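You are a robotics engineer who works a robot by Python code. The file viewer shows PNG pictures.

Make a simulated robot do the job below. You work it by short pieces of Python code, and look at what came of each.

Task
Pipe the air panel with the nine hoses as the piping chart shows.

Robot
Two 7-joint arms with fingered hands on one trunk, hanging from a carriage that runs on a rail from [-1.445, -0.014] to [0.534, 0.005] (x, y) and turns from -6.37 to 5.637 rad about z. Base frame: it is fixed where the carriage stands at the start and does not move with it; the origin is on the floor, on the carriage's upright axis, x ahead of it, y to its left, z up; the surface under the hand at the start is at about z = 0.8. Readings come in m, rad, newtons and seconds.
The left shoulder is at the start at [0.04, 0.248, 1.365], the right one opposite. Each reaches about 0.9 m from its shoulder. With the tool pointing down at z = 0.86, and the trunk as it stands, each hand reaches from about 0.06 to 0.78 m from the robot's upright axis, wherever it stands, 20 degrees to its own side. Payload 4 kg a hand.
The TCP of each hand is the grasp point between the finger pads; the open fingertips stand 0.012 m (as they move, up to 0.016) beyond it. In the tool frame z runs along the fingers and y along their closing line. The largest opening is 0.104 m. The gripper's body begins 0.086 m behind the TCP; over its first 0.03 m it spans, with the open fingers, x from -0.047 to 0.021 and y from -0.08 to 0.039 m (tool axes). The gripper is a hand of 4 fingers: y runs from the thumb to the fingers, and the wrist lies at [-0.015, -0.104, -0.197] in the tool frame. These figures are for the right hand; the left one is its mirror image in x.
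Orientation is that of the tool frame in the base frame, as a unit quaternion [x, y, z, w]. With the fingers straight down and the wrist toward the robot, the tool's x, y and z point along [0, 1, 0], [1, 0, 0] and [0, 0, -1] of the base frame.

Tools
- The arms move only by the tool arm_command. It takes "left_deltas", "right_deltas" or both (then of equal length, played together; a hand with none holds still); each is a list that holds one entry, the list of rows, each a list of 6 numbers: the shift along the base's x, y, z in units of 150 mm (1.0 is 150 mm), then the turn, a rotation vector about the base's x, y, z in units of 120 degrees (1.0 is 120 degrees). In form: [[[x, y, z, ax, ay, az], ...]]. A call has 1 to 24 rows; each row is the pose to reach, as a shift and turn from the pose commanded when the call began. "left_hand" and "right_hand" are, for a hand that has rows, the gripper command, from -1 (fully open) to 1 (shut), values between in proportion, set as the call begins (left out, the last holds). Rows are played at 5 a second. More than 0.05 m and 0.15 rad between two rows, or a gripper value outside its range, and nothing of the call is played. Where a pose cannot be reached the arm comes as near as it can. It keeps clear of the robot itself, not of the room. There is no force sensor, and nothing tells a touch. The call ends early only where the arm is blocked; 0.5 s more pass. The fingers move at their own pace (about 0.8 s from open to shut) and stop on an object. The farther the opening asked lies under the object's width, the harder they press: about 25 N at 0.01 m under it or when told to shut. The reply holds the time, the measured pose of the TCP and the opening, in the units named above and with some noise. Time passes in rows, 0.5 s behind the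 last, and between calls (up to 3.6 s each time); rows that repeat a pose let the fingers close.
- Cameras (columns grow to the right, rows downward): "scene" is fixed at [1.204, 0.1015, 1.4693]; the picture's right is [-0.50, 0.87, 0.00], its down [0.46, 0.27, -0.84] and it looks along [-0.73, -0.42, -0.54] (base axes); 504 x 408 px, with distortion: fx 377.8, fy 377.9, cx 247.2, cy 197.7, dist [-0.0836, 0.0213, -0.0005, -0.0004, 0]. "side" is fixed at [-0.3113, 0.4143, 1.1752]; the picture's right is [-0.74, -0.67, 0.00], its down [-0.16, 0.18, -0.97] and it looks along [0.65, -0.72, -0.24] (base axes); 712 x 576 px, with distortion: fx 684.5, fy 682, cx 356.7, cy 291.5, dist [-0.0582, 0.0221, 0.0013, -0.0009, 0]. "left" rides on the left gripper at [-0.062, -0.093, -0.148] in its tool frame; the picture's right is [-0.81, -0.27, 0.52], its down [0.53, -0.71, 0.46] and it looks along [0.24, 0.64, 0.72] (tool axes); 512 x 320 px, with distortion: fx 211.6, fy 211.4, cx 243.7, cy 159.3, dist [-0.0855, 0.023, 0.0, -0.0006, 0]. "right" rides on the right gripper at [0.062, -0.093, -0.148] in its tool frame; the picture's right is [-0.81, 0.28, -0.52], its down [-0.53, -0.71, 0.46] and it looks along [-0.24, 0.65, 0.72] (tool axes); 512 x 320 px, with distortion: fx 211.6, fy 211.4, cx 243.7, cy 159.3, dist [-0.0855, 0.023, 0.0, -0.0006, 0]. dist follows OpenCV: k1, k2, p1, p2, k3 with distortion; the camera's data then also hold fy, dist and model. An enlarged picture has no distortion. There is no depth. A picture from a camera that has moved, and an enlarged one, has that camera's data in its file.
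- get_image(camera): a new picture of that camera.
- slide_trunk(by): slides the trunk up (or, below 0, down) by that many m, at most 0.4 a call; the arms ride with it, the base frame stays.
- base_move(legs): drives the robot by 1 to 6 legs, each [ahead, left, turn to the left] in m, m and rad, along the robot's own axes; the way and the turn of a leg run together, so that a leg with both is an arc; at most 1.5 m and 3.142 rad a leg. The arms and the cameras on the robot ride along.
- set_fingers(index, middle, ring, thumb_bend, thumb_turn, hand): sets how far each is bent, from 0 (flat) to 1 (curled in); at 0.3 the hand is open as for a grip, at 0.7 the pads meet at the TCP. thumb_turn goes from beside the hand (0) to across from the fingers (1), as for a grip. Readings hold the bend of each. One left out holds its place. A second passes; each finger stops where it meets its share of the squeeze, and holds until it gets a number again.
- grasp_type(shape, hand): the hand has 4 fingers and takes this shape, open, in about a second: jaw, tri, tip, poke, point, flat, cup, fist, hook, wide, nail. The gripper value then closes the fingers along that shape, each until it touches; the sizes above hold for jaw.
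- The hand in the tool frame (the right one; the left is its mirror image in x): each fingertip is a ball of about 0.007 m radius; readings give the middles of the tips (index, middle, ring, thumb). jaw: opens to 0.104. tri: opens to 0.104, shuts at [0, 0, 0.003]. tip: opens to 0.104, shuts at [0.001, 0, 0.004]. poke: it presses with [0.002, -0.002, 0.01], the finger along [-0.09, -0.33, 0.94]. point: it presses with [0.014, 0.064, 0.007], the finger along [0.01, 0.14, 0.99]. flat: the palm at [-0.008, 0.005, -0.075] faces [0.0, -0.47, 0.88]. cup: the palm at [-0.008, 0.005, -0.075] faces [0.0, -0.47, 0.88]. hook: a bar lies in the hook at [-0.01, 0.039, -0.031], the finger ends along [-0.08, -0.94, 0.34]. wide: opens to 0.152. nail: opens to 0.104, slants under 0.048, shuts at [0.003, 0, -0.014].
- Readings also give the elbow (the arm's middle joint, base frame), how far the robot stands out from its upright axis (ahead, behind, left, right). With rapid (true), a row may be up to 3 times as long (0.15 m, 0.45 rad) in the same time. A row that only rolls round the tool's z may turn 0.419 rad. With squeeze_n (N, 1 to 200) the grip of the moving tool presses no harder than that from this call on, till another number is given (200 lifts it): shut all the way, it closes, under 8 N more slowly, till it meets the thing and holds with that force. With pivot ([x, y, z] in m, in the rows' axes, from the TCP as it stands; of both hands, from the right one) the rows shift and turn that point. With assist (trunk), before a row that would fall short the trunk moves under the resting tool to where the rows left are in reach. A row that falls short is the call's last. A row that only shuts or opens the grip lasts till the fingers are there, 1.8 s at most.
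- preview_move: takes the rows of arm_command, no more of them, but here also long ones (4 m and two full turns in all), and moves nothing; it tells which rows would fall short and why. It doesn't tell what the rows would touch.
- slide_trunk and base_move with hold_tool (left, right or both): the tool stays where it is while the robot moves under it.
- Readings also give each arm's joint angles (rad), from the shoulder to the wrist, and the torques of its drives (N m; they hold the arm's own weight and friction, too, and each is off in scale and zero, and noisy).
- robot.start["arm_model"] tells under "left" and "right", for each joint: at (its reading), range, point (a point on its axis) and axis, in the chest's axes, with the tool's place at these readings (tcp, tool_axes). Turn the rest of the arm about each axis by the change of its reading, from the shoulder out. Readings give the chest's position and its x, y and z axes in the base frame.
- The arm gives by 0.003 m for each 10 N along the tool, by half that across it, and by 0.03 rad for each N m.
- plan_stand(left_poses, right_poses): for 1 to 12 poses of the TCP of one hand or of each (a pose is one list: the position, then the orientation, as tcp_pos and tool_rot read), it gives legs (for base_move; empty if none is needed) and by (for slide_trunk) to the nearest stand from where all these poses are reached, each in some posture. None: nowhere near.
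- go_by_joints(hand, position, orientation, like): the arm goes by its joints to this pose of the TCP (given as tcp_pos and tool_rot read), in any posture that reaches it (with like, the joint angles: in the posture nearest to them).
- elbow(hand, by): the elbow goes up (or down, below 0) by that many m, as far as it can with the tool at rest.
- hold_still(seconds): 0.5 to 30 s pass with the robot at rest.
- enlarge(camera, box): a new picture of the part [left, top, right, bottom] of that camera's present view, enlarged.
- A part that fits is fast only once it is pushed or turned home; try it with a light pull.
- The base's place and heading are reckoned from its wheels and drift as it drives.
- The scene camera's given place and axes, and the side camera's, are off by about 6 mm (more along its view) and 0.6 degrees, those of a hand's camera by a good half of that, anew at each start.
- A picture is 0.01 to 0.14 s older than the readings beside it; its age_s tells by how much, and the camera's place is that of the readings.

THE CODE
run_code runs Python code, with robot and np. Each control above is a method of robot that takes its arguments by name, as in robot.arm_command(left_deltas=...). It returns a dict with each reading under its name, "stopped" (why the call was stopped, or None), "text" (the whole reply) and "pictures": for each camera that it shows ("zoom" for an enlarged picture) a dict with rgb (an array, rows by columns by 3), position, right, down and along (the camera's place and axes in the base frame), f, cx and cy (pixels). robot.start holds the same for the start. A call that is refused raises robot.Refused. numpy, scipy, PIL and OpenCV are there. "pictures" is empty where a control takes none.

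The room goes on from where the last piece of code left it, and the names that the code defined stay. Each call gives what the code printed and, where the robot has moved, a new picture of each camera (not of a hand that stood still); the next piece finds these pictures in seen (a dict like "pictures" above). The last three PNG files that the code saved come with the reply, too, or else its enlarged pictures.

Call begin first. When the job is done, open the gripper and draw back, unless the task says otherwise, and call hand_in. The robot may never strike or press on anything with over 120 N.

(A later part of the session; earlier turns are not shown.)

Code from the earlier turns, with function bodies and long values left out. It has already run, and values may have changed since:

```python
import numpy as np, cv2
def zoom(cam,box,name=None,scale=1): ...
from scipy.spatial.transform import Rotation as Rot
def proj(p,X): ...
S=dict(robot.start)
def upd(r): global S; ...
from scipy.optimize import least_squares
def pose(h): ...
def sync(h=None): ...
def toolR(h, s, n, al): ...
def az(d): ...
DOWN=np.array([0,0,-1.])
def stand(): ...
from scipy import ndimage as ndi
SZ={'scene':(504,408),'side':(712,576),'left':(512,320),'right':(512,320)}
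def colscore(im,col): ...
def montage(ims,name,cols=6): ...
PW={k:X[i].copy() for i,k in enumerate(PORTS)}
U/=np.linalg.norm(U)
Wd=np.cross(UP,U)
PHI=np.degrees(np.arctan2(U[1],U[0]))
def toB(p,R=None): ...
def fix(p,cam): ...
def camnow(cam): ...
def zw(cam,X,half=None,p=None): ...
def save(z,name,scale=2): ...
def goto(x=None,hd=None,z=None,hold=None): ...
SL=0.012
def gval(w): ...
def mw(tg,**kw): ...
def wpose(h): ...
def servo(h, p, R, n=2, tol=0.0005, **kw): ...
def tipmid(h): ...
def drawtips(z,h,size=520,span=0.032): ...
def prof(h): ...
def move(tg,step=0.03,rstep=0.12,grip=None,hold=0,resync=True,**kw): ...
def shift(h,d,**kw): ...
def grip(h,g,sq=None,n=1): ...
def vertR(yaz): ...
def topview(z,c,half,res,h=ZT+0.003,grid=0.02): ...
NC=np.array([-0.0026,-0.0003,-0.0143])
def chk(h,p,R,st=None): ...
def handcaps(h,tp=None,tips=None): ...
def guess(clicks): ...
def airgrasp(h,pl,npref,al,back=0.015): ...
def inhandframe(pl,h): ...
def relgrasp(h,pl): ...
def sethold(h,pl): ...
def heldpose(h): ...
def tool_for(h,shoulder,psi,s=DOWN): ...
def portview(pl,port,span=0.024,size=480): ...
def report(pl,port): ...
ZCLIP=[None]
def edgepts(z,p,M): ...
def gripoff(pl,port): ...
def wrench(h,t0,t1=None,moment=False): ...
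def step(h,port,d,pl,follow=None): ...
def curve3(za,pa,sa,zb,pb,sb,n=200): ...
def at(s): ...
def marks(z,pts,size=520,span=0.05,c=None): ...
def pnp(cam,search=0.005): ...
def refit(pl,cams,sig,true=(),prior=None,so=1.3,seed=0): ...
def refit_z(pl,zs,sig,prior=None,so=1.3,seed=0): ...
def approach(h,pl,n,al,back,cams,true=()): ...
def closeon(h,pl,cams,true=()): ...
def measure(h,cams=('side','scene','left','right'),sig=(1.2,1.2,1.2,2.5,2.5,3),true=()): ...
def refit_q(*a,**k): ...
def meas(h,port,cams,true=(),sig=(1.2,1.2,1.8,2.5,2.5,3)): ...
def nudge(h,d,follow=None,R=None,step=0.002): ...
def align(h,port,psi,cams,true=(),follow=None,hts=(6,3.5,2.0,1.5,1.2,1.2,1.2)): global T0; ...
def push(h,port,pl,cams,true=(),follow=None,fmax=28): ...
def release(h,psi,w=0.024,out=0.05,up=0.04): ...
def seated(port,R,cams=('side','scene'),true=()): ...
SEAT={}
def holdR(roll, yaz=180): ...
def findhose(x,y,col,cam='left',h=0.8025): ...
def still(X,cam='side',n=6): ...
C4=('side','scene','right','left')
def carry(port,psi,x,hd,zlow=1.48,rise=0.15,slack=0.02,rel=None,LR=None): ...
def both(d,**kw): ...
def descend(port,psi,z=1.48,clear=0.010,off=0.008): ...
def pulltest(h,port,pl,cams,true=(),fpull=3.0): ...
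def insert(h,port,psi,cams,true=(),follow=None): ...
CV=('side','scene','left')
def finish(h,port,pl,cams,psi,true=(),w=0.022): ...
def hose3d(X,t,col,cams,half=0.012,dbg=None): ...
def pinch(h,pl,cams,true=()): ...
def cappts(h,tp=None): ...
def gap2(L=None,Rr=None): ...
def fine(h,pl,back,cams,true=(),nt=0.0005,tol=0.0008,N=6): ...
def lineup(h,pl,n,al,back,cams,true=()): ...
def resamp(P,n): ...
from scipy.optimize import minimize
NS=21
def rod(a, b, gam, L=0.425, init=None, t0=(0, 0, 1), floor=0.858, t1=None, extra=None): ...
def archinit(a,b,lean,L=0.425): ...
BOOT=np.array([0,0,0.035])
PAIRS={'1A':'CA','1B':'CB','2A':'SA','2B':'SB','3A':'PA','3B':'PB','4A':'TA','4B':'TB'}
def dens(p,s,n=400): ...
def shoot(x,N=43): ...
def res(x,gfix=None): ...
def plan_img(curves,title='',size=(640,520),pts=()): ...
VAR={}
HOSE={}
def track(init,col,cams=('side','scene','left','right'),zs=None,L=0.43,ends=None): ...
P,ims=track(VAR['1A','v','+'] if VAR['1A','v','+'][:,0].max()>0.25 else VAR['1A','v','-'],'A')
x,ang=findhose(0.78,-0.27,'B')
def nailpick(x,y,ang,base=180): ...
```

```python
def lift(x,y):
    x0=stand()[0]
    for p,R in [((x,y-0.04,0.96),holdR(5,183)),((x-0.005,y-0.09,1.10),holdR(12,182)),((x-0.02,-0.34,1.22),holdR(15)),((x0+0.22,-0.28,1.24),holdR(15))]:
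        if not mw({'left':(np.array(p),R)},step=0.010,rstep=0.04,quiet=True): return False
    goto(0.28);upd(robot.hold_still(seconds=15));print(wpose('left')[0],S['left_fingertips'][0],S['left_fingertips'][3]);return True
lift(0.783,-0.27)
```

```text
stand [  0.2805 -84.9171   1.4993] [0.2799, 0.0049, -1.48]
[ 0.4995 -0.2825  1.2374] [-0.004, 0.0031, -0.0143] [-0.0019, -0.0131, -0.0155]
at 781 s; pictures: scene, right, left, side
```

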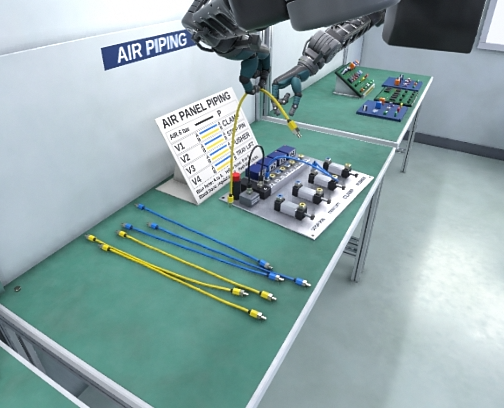

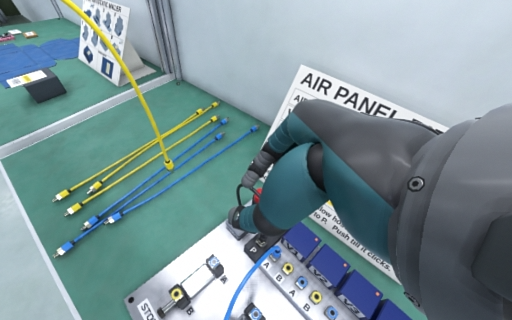

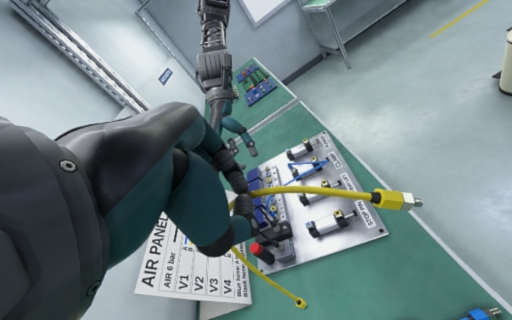

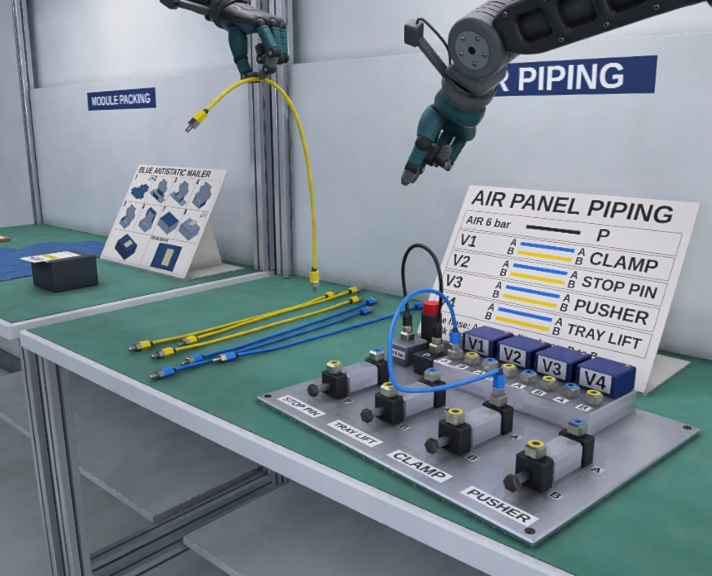

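```python
def grab1(g,npref=205,al=30,back=0.017,cams=C4):
    still(g[0]);pl=refit(g,cams,(3,3,3,5,5,25))
    gp=airgrasp('right',pl,az(npref),al,back);print('psi',np.degrees(np.arctan2(gp[2][1],gp[2][0]))%360);chk('right',gp[0],gp[1])
    pre=gp[0]+gp[2]*0.035
    mw({'right':(pre+[-0.02,0,0.08],gp[1])},step=0.03,grip={'right':gval(0.024)},quiet=True)
    mw({'right':(pre,gp[1])},step=0.02,hold=1)
    pl=refit(pl,cams,(1.5,1.5,1.5,2,2,6))
    pl,ok=lineup('right',pl,gp[2],al,back,cams);i1=list(pl[2])
    if ok: pl,ok=pinch('right',pl,cams)
    print('OK' if ok else 'NOT GRIPPED');montage(i1+list(pl[2]),'a.png',4);return pl,ok
g=guess({'side':((314,268),(315,293)),'scene':((232,192),(231,208)),'right':((167,160),(172,174))})
pl,ok=grab1(g)
```

```text
guess [ 0.4875 -0.37    0.8974] [ 0.0565 -0.0447 -0.9974] 0.04763317589337236 [0.0026 0.0024 0.0003 0.0015 0.001  0.0017]
motion px 12707
motion px 4282
motion px 0
plug [ 0.4839 -0.3708  0.911 ] axis [-0.0237 -0.0479 -0.9986] [('side', 29.1, [-0.0, 0.1]), ('scene', 31.0, [-0.1, 0.1]), ('right', 26.8, [0.1, 1.1]), ('left', 26.9, [-0.4, -3.5])]
psi 179.53135797732128
right [ 0.16  0.03 -1.13  1.35 -0.51 -0.8   1.68] err 0.0 margin 0.43 elbow [ 0.06 -0.12  1.18]
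right at [ 0.4481 -0.371   0.9293] err mm [-0.3 -1.2 -2. ] deg [ 0.15  0.16 -0.03] open 0.0245
plug [ 0.4846 -0.3713  0.9113] axis [-0.0258 -0.0469 -0.9986] [('side', 15.4, [-0.1, 0.0]), ('scene', 29.0, [-0.1, -0.0]), ('right', 23.2, [0.7, -0.5]), ('left', 25.7, [-0.3, -3.6])]
plug [ 0.4849 -0.3711  0.911 ] axis [-0.0313 -0.0462 -0.9984] [('side', 16.4, [0.0, 0.0]), ('scene', 31.3, [-0.0, 0.1]), ('right', 24.5, [-0.8, 0.4]), ('left', 25.4, [-0.4, -4.1])]
plug [ 0.4846 -0.3711  0.9112] axis [-0.0298 -0.0488 -0.9984] [('side', 22.3, [-0.0, -0.1]), ('scene', 29.2, [-0.1, 0.2]), ('right', 14.7, [-0.8, -0.5]), ('left', 19.2, [0.0, -3.2])]
pinch centre rel. shoulder: back 15.7 n 0.1 y -0.1 | alpha 30.0 skew -0.0 roll -1.1
right open 0.0052 [[0.0017, 0.0108, 0.0057], [0.0001, -0.014, 0.0039]] dev [ 0.  -0.1  0.1]
right open 0.0074 [[0.0016, 0.0095, 0.0045], [-0.0008, -0.0139, 0.0026]] dev [-0.1  0.   0. ]
right open 0.0062 [[0.0007, 0.01, 0.0041], [-0.0001, -0.0115, 0.0031]] dev [0.1 0.  0. ]
plug [ 0.4845 -0.3728  0.9112] axis [-0.0319 -0.0506 -0.9982] [('side', 21.5, [-0.0, 0.1]), ('scene', 16.5, [-0.1, 0.0]), ('right', 4.1, [-0.6, -0.5]), ('left', 3.7, [-2.1, -1.3])]
pinch centre rel. shoulder: back 15.5 n -0.9 y -2.3 | alpha 30.1 skew 0.1 roll 3.9
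OK
at 809 s; pictures: scene, right, side, a.png
```

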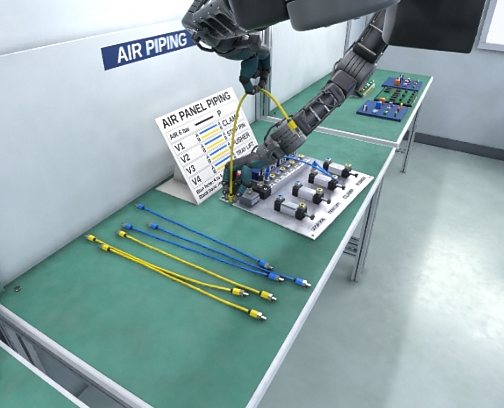

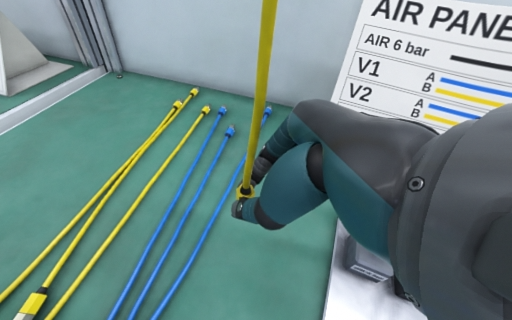

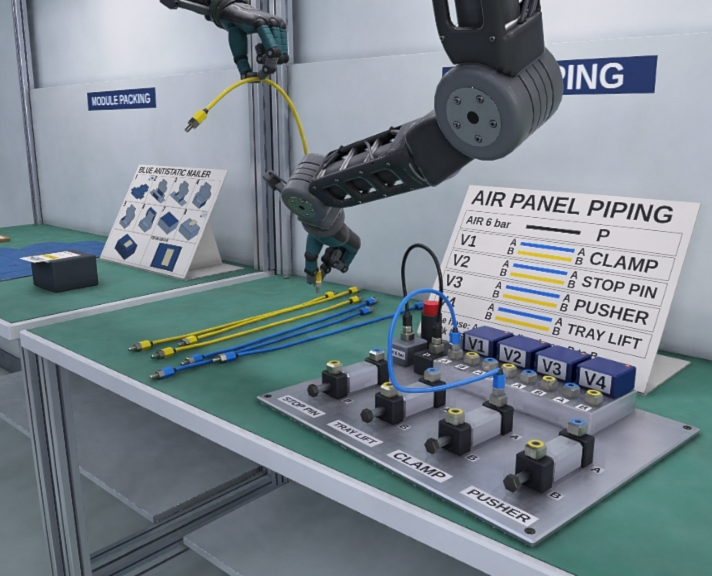

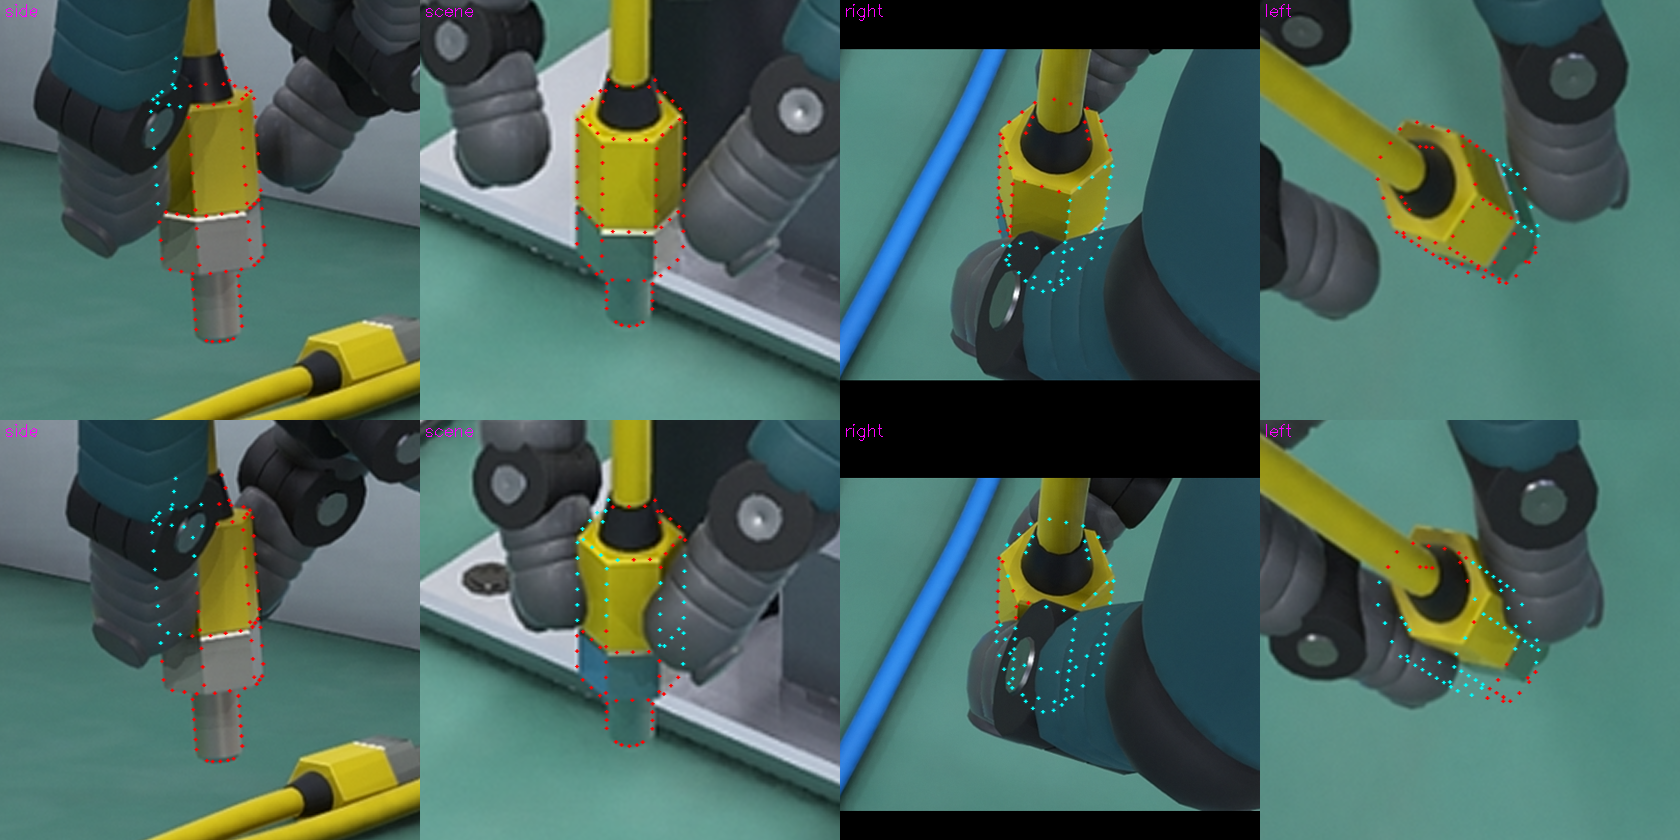

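```python
REL=wpose('left')[0]-wpose('right')[0];print(REL)
carry('1B',210,0.07,-85,rise=0.13)
descend('1B',210)
pl=measure('right',sig=(2,2,2,3,3,4));report(pl,'1B')
montage(portview(pl,'1B',size=420),'a.png',4)
```

```text
[0.015  0.0881 0.3076]
stand [  0.2799 -84.9171   1.6289] [0.2794, 0.0049, -1.48]
stand [  0.0721 -85.1874   1.6297] [0.0727, 0.003, -1.483]
right at [ 0.1882 -0.3919  1.0602] err mm [-1.3  0.3  0.5] deg [-0.05 -0.14  0.01] open 0.0059
left at [ 0.2038 -0.3044  1.3477] err mm [-0.7 -0.3  0.4] deg [ 0.08  0.08 -0.01] open 0.0001
stand [  0.0705 -85.1874   1.4795] [0.0727, 0.0021, -1.492]
right at [ 0.1881 -0.3929  0.8931] err mm [-1.4 -0.7 -0.5] deg [0.43 0.33 0.07] open 0.0059
left at [ 0.2058 -0.302   1.1799] err mm [1.6 1.2 0. ] deg [ 0. -0.  0.] open 0.0001
plug [ 0.1892 -0.3928  0.8742] axis [-0.0073  0.0228 -0.9997] [('side', 14.0, [-0.0, -0.1]), ('scene', 18.3, [0.0, 0.0]), ('left', 13.5, [-0.3, -1.5]), ('right', 4.1, [0.5, 0.7])]
== tip-port mm x -0.79 y 0.16 z 8.81 | tilt x -0.4 y 1.3 deg | shoulder gap 20.81
at 823 s; pictures: scene, right, left, side, a.png
```

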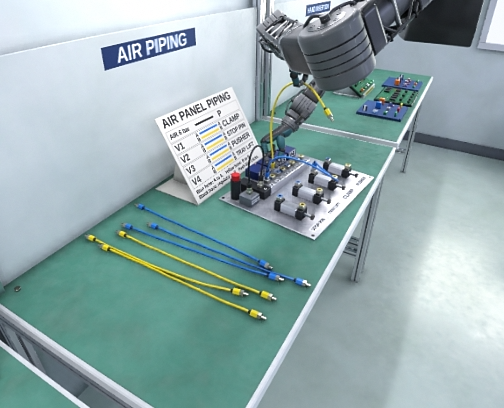

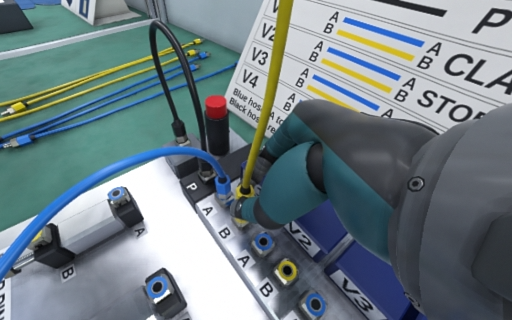

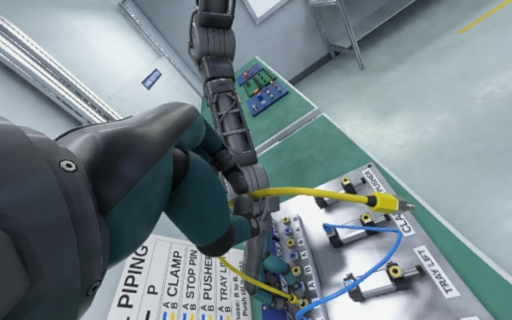

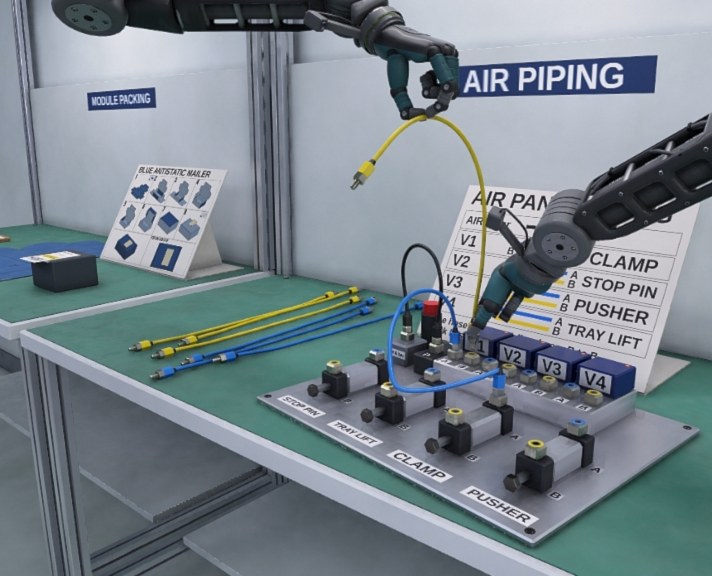

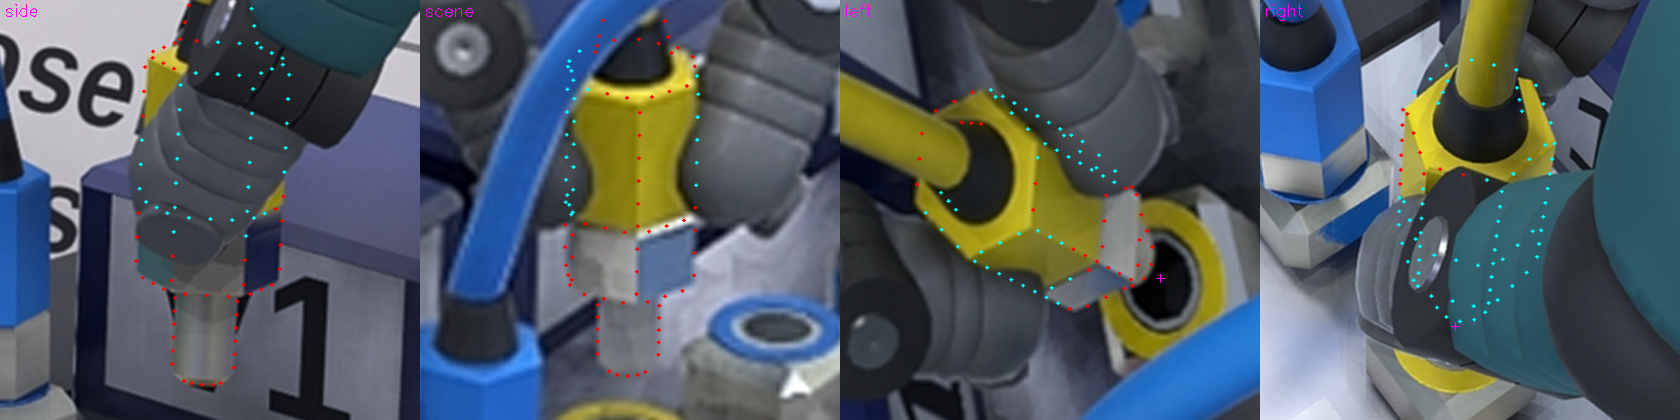

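```python
print(U,Wd)
def boxgap(h,tp):
    P,r=cappts(h,tp);d=P-PW['1A'];w=d[:,:2]@np.array([np.sin(np.radians(PHI)),-np.cos(np.radians(PHI))]);dw=np.clip(0.030-w,0,None);dz=np.clip(P[:,2]-0.872,0,None);g=np.hypot(dw,dz)-r;i=g.argmin();return round(g[i]*1e3,1),i//7
for psi in(220,210,200,190,175): print(psi,boxgap('right',tool_for('right',PW['1B'],psi)))
pl,st,ims=insert('right','1B',210,CV,(),'left');print(st)
montage(ims,'a.png',3)
```

```text
[ 0.9927 -0.121   0.    ] [0.121  0.9927 0.    ]
220 (np.float64(9.2), np.int64(11))
210 (np.float64(9.2), np.int64(11))
200 (np.float64(9.2), np.int64(11))
190 (np.float64(9.1), np.int64(1))
175 (np.float64(9.6), np.int64(1))
   tip -0.32  0.69   5.65 tilt -0.1  0.2  [('side', 11.9, [-0.0, -0.0]), ('scene', 18.5, [-0.0, 0.0]), ('left', 13.5, [0.3, -1.0])]
   tip -0.50  0.47   3.38 tilt -0.4  0.2  [('side', 11.5, [-0.0, -0.1]), ('scene', 19.6, [-0.0, 0.0]), ('left', 11.8, [-0.1, -1.8])]
   tip  0.31 -0.32   2.37 tilt  0.1 -0.5  [('side', 11.8, [0.0, -0.0]), ('scene', 18.3, [0.0, 0.1]), ('left', 13.0, [0.8, -3.6])]
cmd [-0.2  0.3 -4. ] moved [ 0.7  0.5 -2.6] F [-2.9  1.   3. ]   tip  0.57  1.04  -0.70 tilt  0.3  1.2  [('side', 10.4, [-0.0, 0.0]), ('scene', 13.6, [-0.0, 0.0]), ('left', 12.3, [-0.0, -1.4])]
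cmd [-0.5 -0.8 -2.5] moved [-0.8 -0.8 -3.3] F [-0.2 -0.1  3.1]   tip  0.01 -0.08  -2.85 tilt -0.5  0.7  [('side', 10.8, [-0.0, 0.0]), ('scene', 14.3, [0.0, 0.0]), ('left', 9.9, [-0.6, -2.8])]
cmd [-0.2  0.3 -3. ] moved [ 0.6  0.4 -1.9] F [ 0.2 -0.6  3.4]   tip -0.33 -0.17  -5.73 tilt -2.0  0.4  [('side', 10.2, [0.0, -0.1]), ('scene', 14.3, [-0.0, 0.1]), ('left', 11.5, [0.1, -2.6])]
cmd [-0.5  0.3 -3. ] moved [-0.4  0.1 -1.6] F [-2.   1.2  9.2]   tip -0.74 -0.09  -6.70 tilt -2.0  1.7  [('side', 8.9, [-0.0, 0.1]), ('scene', 15.8, [0.0, -0.1]), ('left', 10.6, [-0.6, -3.7])]
cmd [-0.2  0.7 -3. ] moved [ 2.  -0.5 -1.9] F [ 0.4 -0.3 10.2]   tip -0.76  0.17  -7.50 tilt -3.7  1.4  [('side', 10.2, [-0.0, -0.0]), ('scene', 15.8, [0.0, 0.0]), ('left', 4.4, [-0.8, -0.1])]
cmd [-0.8  0.4 -3. ] moved [-1.8 -1.2 -0.5] F [ 0.7 -0.2 12.3]   tip -5.34 -1.02 -10.52 tilt -5.1  2.0  [('side', 4.5, [-0.0, 0.1]), ('scene', 15.0, [-0.0, -0.1]), ('left', 9.6, [1.0, -0.5])]
cmd [ 1.5  1.5 -3. ] moved [ 0.7  1.8 -3.3] F [-1.8 -1.1 13.3]   tip -0.81  0.33 -12.38 tilt -3.3  0.6  [('side', 10.8, [-0.1, 0.0]), ('scene', 16.0, [-0.0, -0.1]), ('left', 3.3, [-0.8, -0.1])]
home
seat F [-3.3  0.3 16.6]   tip -0.88  0.55 -12.31 tilt -4.1  1.4  [('side', 10.6, [-0.0, 0.0]), ('scene', 15.5, [0.0, 0.0]), ('left', 2.5, [-0.7, 0.0])]
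up 6.0 F [-0.8 -1.7  7.5]; up 4.4 F [ 3.1 -1.9 -1.5]; up 1.5 F [ 1.8 -2.  -1.8]; up 1.5 F [ 0.5 -0.8 -2.9];    tip -0.65  1.38 -11.62 tilt  0.9  1.9  [('side', 9.5, [0.0, -0.0]), ('scene', 15.9, [0.0, 0.0]), ('left', 2.6, [-0.2, -0.3])]
up 1.5 F [ 2.4 -1.7 -7.4]; 
   tip -0.19  0.19 -11.20 tilt  2.9 -1.4  [('side', 9.1, [-0.0, 0.1]), ('scene', 16.5, [-0.0, -0.0]), ('left', 8.1, [-0.1, -3.2])]
   tip  0.87 -0.79 -11.44 tilt  2.6 -2.7  [('side', 10.4, [-0.1, 0.0]), ('scene', 15.3, [-0.0, -0.0]), ('left', 5.6, [-0.6, -1.9])]
reseat F [1.3 0.  0.2] HELD
held
at 838 s; pictures: scene, right, left, side, a.png
```

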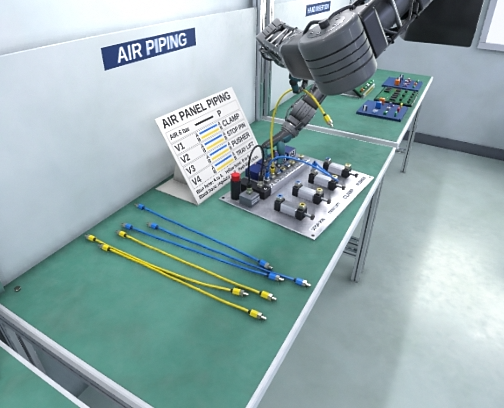

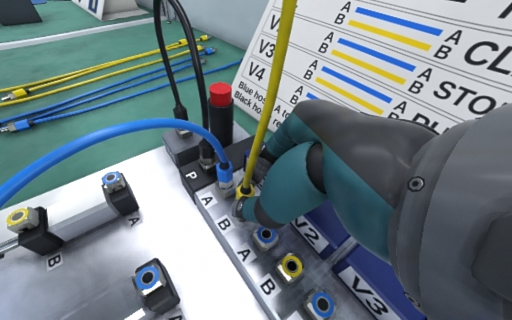

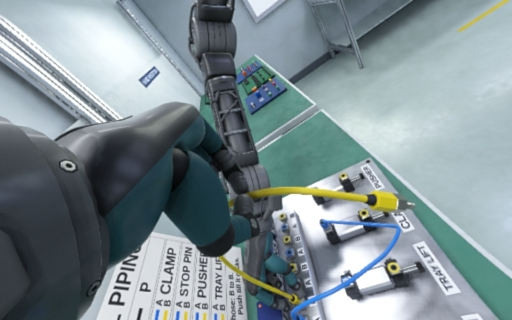

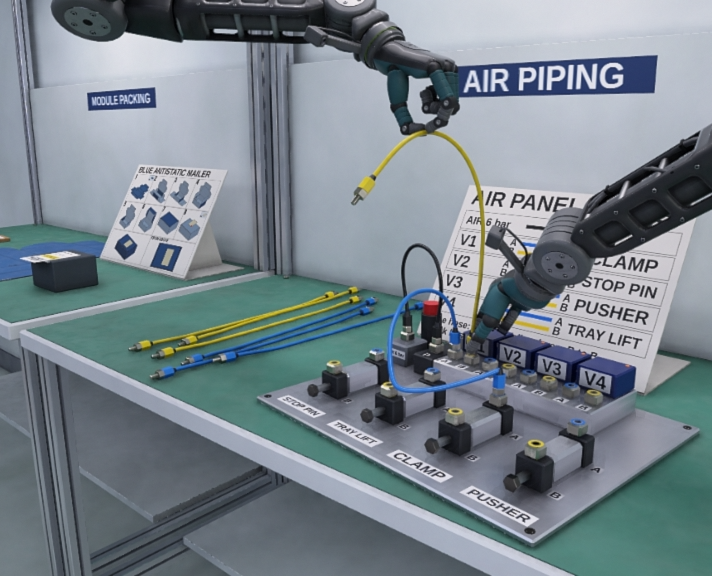

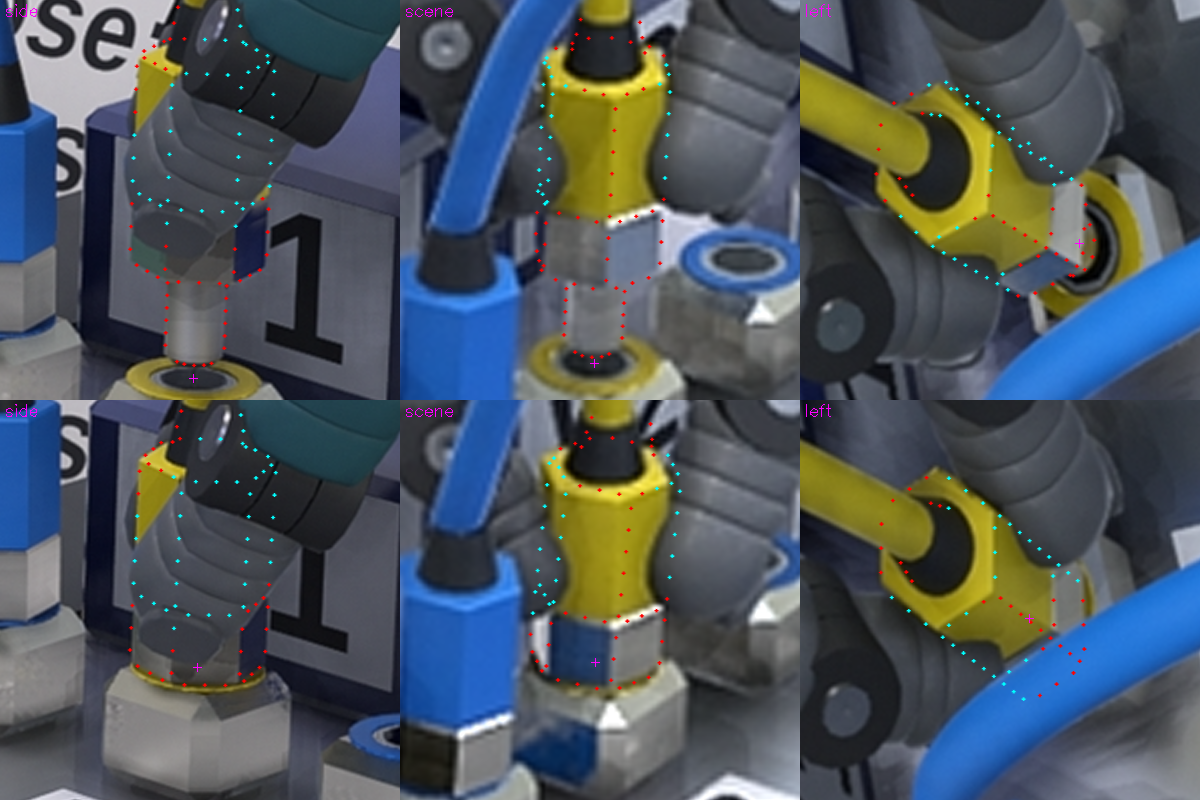

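```python
INPORT=[None]
def meas(h,port,cams,true=(),sig=(1.2,1.2,1.8,2.5,2.5,3)):
    hp=heldpose(h);prior=None
    if INPORT[0]==port:
        prior=lambda p,M:0.5*((np.linalg.norm((p+M[:,:,2]*np.clip(p[:,2]-PW[port][2],0,0.012)[:,None]-PW[port])[:,:2],axis=1)/0.0006)**2)
    pl,txt=refit_q(hp,cams,sig,true,prior);sethold(h,pl)
    s=pl[1].as_matrix()[:,2];d=(pl[0]+s*SL-PW[port])*1e3
    INPORT[0]=port if d[2]<-2.5 else None
    print('   tip %5.2f %5.2f %6.2f tilt %4.1f %4.1f'%(*d,np.degrees(s[0]),np.degrees(s[1])),txt[txt.find('[(')-1:] if '[(' in txt else txt)
    return pl,d,np.degrees(np.hypot(s[0],s[1]))
pl=finish('right','1B',pl,CV,210)
shift('right',az(195)*0.04+[0,0,0.03],step=0.012,quiet=True)
shift('right',az(180)*0.08+[0,0,0.10],step=0.025,quiet=True)
q=seated('1B',pl[1],('side','scene','right'));montage(q[2],'a.png',3)
mw({'left':(np.array([0.20,-0.31,1.12]),holdR(22,192))},step=0.008,rstep=0.04)
upd(robot.hold_still(seconds=4))
```

```text
final F [-2.8  0.4 10.2]   tip  0.26 -0.26 -11.87 tilt -2.2 -0.3  [('side', 9.8, [-0.0, 0.0]), ('scene', 17.1, [0.0, -0.0]), ('left', 2.0, [-0.4, 0.8])]
right open 0.0231 [[0.0001, 0.0182, 0.0037], [-0.0002, -0.0191, 0.0031]] dev [-1.6  1.1 -1.8]
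1B gap 0.12 plug [ 0.1902 -0.3928  0.8535] axis [-0.0235  0.0056 -0.9997] [('side', 29.6, [0.0, 0.0]), ('scene', 31.5, [-0.0, -0.0]), ('right', 26.4, [-0.5, -0.1])]
left at [ 0.2008 -0.3112  1.1216] err mm [ 0.1 -0.9  2. ] deg [ 0.11 -0.1  -0.03] open 0.0001
at 853 s; pictures: scene, right, left, side, a.png
```

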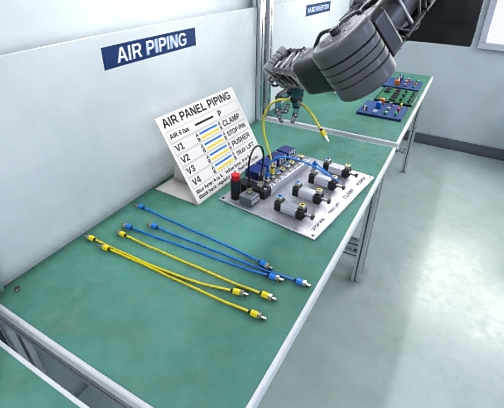

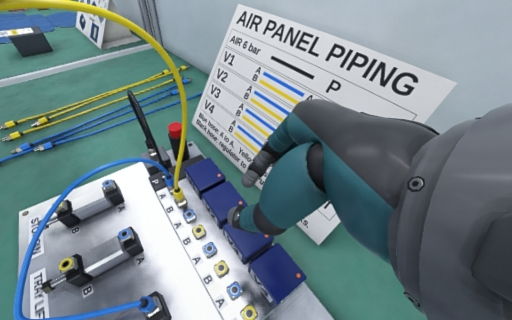

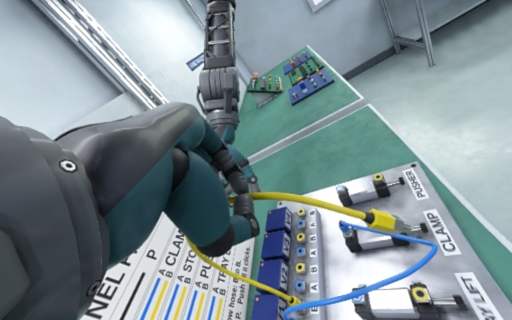

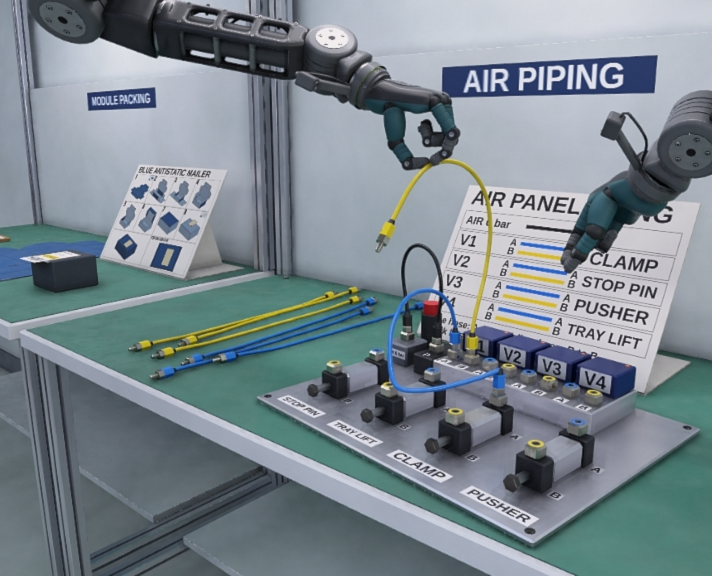

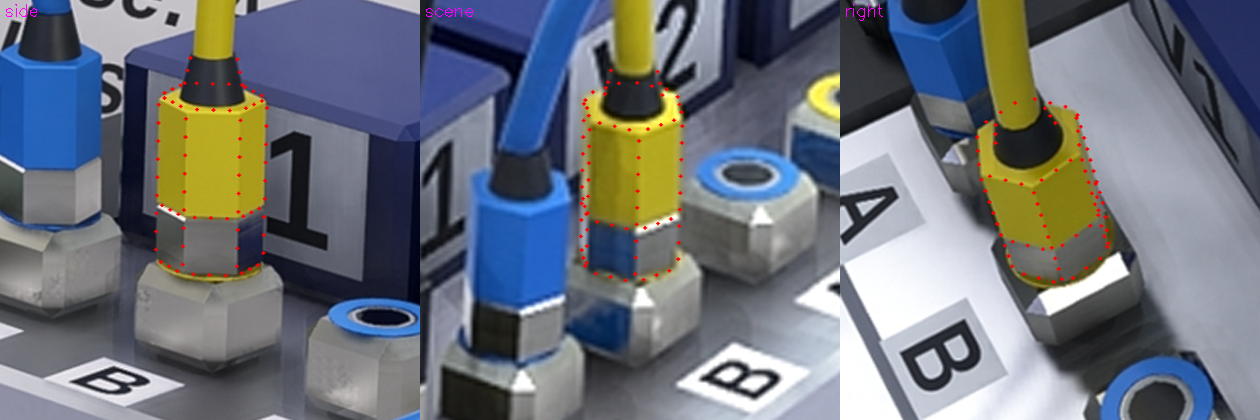

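```python
g=guess({'side':((391,221),(377,252)),'scene':((321,127),(328,141)),'left':((365,215),(424,230))})
still(g[0])
pl=refit(g,('side','scene','left'),(3,3,3,5,5,25));montage(pl[2],'a.png',4)
def options(pl,al,back,h='right'):
    s=pl[1].as_matrix()[:,2];Rd=Rot.align_vectors([DOWN],[s])[0]
    for k in range(6):
        n=pl[1].apply(az(60*k));nd=Rd.apply(n);psi=np.degrees(np.arctan2(nd[1],nd[0]))%360
        if (h=='right' and not 80<psi<270): continue
        gp=airgrasp(h,pl,n,al,back);print('psi %.0f gap %.3f'%(psi,gap2(None,gp[:2]) if h=='right' else gap2(gp[:2],None)),end=' ');chk(h,gp[0],gp[1])
options(pl,33,0.016)
```

```text
guess [ 0.2122 -0.2015  1.0283] [ 0.0516  0.6396 -0.767 ] 0.0468197982250402 [0.0029 0.0028 0.0002 0.0034 0.0044 0.0062]
motion px 0
plug [ 0.2112 -0.213   1.0363] axis [ 0.0153  0.6171 -0.7867] [('side', 37.1, [-0.1, 0.0]), ('scene', 39.8, [-0.0, -0.0]), ('left', 34.2, [-0.4, -1.8])]
psi 258 gap 0.022 right [ 1.12  0.23 -2.07  1.38 -0.26  0.78  2.47] err 0.0 margin 0.5 elbow [-0.19 -0.35  1.33]
psi 198 gap 0.029 right [ 0.36  0.47 -1.23  2.01  0.71 -1.05  1.43] err 0.0 margin 0.5 elbow [-0.28 -0.19  1.2 ]
psi 138 gap 0.014 right [-0.29 -0.24 -0.94  1.93 -0.57 -1.85  1.71] err 0.0 margin 0.15 elbow [-0.08  0.02  1.18]
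at 854 s; pictures: scene, side, a.png
```

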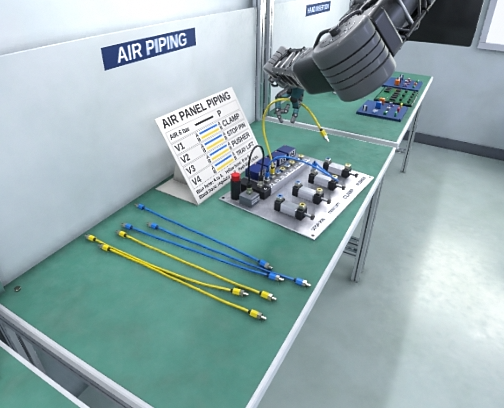

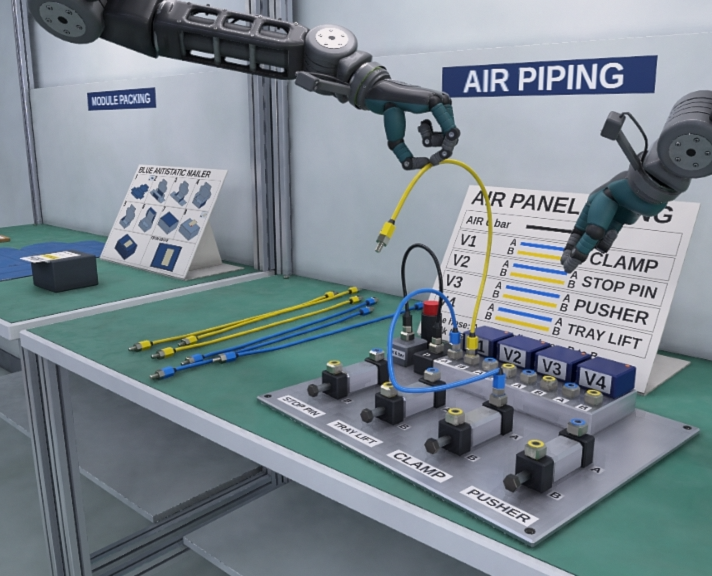

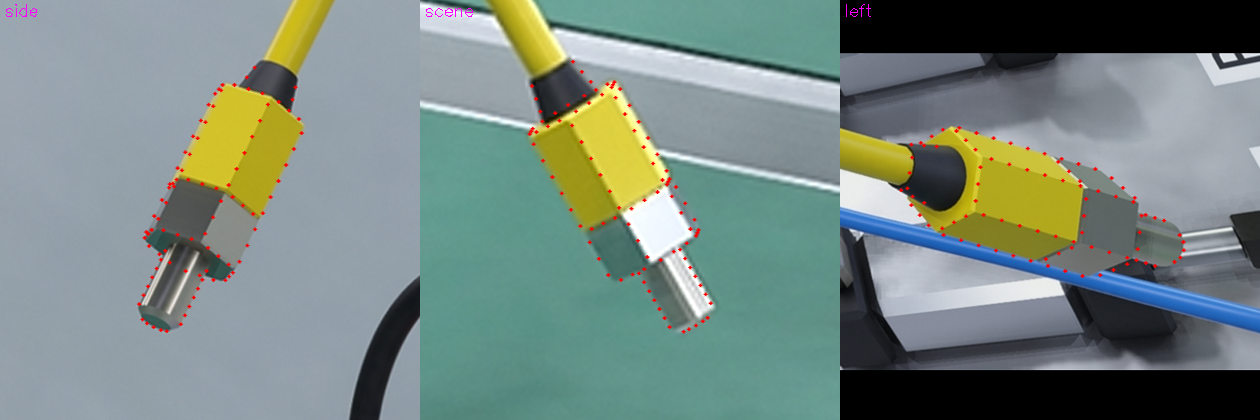

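```python
def hexaz(R): n=R.apply([1,0,0]);return np.degrees(np.arctan2(n[1],n[0]))%60
for k in('1A','1B','CA'):
    ZCLIP[0]=PW[k][2];q,txt=refit_q((PW[k]-[0,0,0.0003],SEAT[k]),('side','scene','right','left'),(0.4,0.4,1.5,2,2,20));ZCLIP[0]=None
    print(k,round(hexaz(SEAT[k]),1),round(hexaz(q[1]),1),txt)
def skew(r): return np.array([[0,-r[2],r[1]],[r[2],0,-r[0]],[-r[1],r[0],0]])
def rod2(a,R0,b,R1,r0,gam=450,L=0.43,floor=0.858,extra=None,free=False):
    n=NS;l=L/n;kk=np.ones((n+1,3))*[1,1,0.77]/l;kk[[0,-1]]*=2
    def fw(r):
        Ex=Rot.from_rotvec(r).as_matrix();Rs=[];R=R0
        for i in range(n+1): R=R@Ex[i];Rs.append(R)
        Rs=np.array(Rs);return Rs,a+np.r_[[np.zeros(3)],np.cumsum(Rs[:n,:,2]*l,0)]
    def E(v):
        r=v.reshape(-1,3);Rs,P=fw(r);e=0.5*(kk*r*r).sum();gP=np.zeros_like(P);e+=gam*l*P[1:-1,2].sum();gP[1:-1,2]+=gam*l
        d=P[-1]-b;e+=0.5*1e5*d@d;gP[-1]+=1e5*d;pen=np.clip(floor-P[:,2],0,None);e+=0.5*2e4*(pen**2).sum();gP[:,2]-=2e4*pen
        if extra is not None: e2,g2=extra(P);e+=e2;gP+=g2
        cols=[2] if free else [0,1,2];D=(Rs[-1]-R1)[:,cols];e+=0.5*300*(D**2).sum();te=300*np.cross(Rs[-1][:,cols].T,D.T).sum(0)
        Fs=np.cumsum(gP[::-1],0)[::-1];Ms=np.cumsum(np.cross(P,gP)[::-1],0)[::-1];tau=Ms-np.cross(P,Fs)+te
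        tl=np.einsum('nji,nj->ni',Rs,tau);g=kk*r+tl+0.5*np.cross(r,tl)+np.cross(r,np.cross(r,tl))/6
        return e,g.ravel()
    o=minimize(E,r0.ravel(),jac=True,method='L-BFGS-B',options=dict(maxiter=1500,maxfun=3000,ftol=1e-12,gtol=1e-5));r=o.x.reshape(-1,3);Rs,P=fw(r);return P,r,o.fun,Rs[-1]
def rinit(P,tend=DOWN):
    T=np.diff(resamp(P,NS+1),axis=0);T/=np.linalg.norm(T,axis=1)[:,None];T=np.r_[T,[tend]];R=np.eye(3);r=[]
    for t in T:
        tl=R.T@t;ax=np.cross([0,0,1],tl);an=np.arctan2(np.linalg.norm(ax),tl[2]);rv=ax/(np.linalg.norm(ax)+1e-12)*an;r.append(rv);R=R@Rot.from_rotvec(rv).as_matrix()
    return np.array(r),R
for v in('1B','2A','2B','3A'):
    a=PW[v]+BOOT;b=PW[PAIRS[v]]+BOOT;d=b-a;nn=np.cross(d,[0,0,1]);nn/=np.linalg.norm(nn)
    r0,Re=rinit(archinit(a,b,0,0.43));out=[]
    r5,_=rinit(archinit(a,b,-15,0.43));P,r,e,_=rod2(a,np.eye(3),b,Re,r5,free=True);s=(P-a)@nn;out.append('free: top %.3f side %.3f'%(P[:,2].max(),s[np.abs(s).argmax()]))
    for tw in(0,-50,-100,-150):
        P,r,e,_=rod2(a,np.eye(3),b,Rot.from_euler('z',tw,degrees=True).as_matrix()@Re,r5 if tw==0 else r);s=(P-a)@nn;out.append('%d: top %.3f side %.3f'%(tw,P[:,2].max(),s[np.abs(s).argmax()]))
    print(v,np.round(nn,2),out)
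```

```text
1A 32.7 34.7 plug [ 0.2219 -0.3964  0.853 ] axis [-0.0061 -0.0285 -0.9996] [('side', 26.3, [0.0, -0.1]), ('scene', 30.4, [0.1, 0.1]), ('right', 19.5, [-0.5, -0.4])]
1B 33.2 33.5 plug [ 0.1901 -0.3929  0.8535] axis [-0.0236  0.0033 -0.9997] [('side', 29.4, [-0.0, -0.0]), ('scene', 31.6, [-0.0, 0.0]), ('right', 26.0, [-0.4, -0.0]), ('left', 19.9, [-0.2, -1.8])]
CA 50.6 50.4 plug [ 0.0812 -0.2835  0.8557] axis [ 0.0028 -0.0134 -0.9999] [('side', 23.3, [-0.1, 0.1]), ('scene', 15.0, [0.0, -0.0]), ('right', 19.3, [-0.3, -0.1]), ('left', 21.7, [-0.4, -1.4])]
1B [ 0.89  0.46 -0.  ] ['free: top 1.047 side -0.000', '0: top 1.047 side 0.000', '-50: top 1.047 side 0.001', '-100: top 1.047 side 0.003', '-150: top 1.047 side 0.004']
2A [ 0.48 -0.88  0.  ] ['free: top 1.059 side 0.000', '0: top 1.059 side -0.000', '-50: top 1.059 side 0.003', '-100: top 1.059 side 0.006', '-150: top 1.059 side 0.009']
2B [ 0.64 -0.77  0.  ] ['free: top 1.038 side 0.000', '0: top 1.038 side -0.000', '-50: top 1.038 side 0.001', '-100: top 1.038 side 0.002', '-150: top 1.038 side 0.002']
3A [ 0.68  0.74 -0.  ] ['free: top 1.059 side -0.000', '0: top 1.059 side 0.000', '-50: top 1.059 side 0.003', '-100: top 1.059 side 0.006', '-150: top 1.059 side 0.008']
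at 854 s; pictures: 1741_zoom.png, 1743_zoom.png, 1745_zoom.png
```

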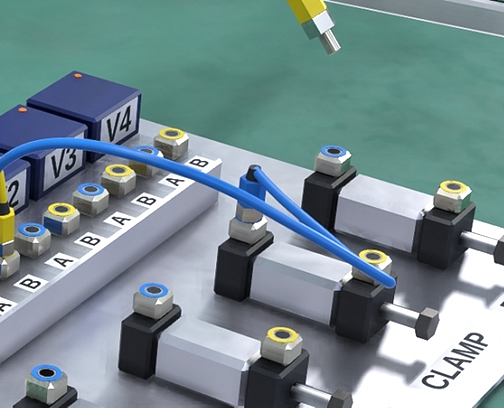

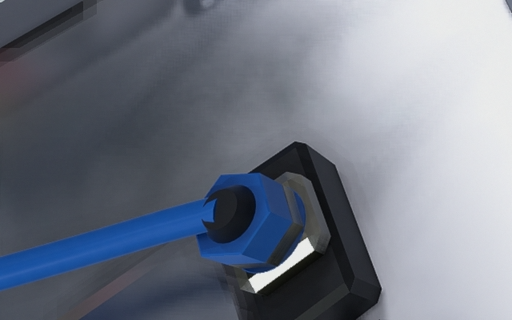

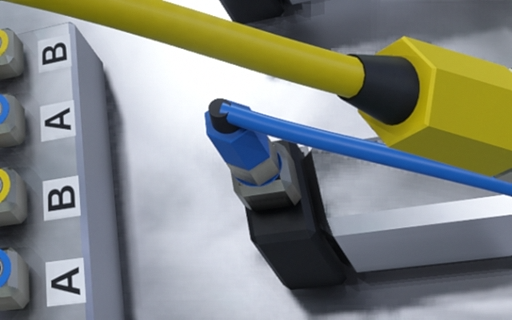

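```python
def npsi(pl,psi):
    s=pl[1].as_matrix()[:,2];return Rot.align_vectors([s],[DOWN])[0].apply(az(psi))
def grab2(pl,psi,al=33,back=0.016,cams=C4,via=(-0.05,0,0.02)):
    gp=airgrasp('right',pl,npsi(pl,psi),al,back);pre=gp[0]+gp[2]*0.035
    print('gap',gap2(None,gp[:2]),gap2(None,(pre,gp[1])))
    if not mw({'right':(pre+via,gp[1])},step=0.025,rstep=0.1,grip={'right':gval(0.024)},quiet=True): return pl,False
    mw({'right':(pre,gp[1])},step=0.02,hold=1)
    pl=refit(pl,cams,(1.5,1.5,1.5,2,2,6))
    pl,ok=lineup('right',pl,gp[2],al,back,cams);i1=list(pl[2])
    if ok: pl,ok=pinch('right',pl,cams)
    print('OK' if ok else 'NOT GRIPPED');montage(i1+list(pl[2]),'a.png',len(i1));return pl,ok
pl,ok=grab2(pl,198,33,0.017)
```

```text
gap 0.028625009698780887 0.05490192629302833
right at [ 0.1782 -0.2356  1.0454] err mm [ 1.6 -1.3  1.5] deg [ 0.1   0.28 -0.21] open 0.0237
plug [ 0.2104 -0.213   1.0363] axis [ 0.0068  0.6136 -0.7896] [('side', 37.1, [-0.1, 0.0]), ('scene', 40.6, [-0.1, -0.1]), ('right', 21.6, [-1.2, 0.7]), ('left', 34.3, [-0.5, -1.8])]
plug [ 0.2109 -0.2127  1.0364] axis [ 0.0173  0.6169 -0.7868] [('side', 27.1, [-0.1, -0.0]), ('scene', 39.7, [-0.1, -0.0]), ('right', 20.2, [-0.7, 0.8]), ('left', 32.8, [-1.2, -1.9])]
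plug [ 0.2112 -0.2129  1.0364] axis [ 0.0175  0.6148 -0.7885] [('side', 27.8, [-0.0, -0.0]), ('scene', 39.3, [0.0, -0.0]), ('right', 16.3, [-0.2, 1.9]), ('left', 32.4, [-1.0, -2.1])]
pinch centre rel. shoulder: back 16.8 n 0.5 y -1.2 | alpha 33.0 skew 0.1 roll -0.3
right open 0.005 [[0.0015, 0.0123, 0.0046], [-0.0001, -0.0125, 0.0032]] dev [-0.4  0.   0. ]
!! MISSED
NOT GRIPPED
at 861 s; pictures: scene, right, side, a.png
```

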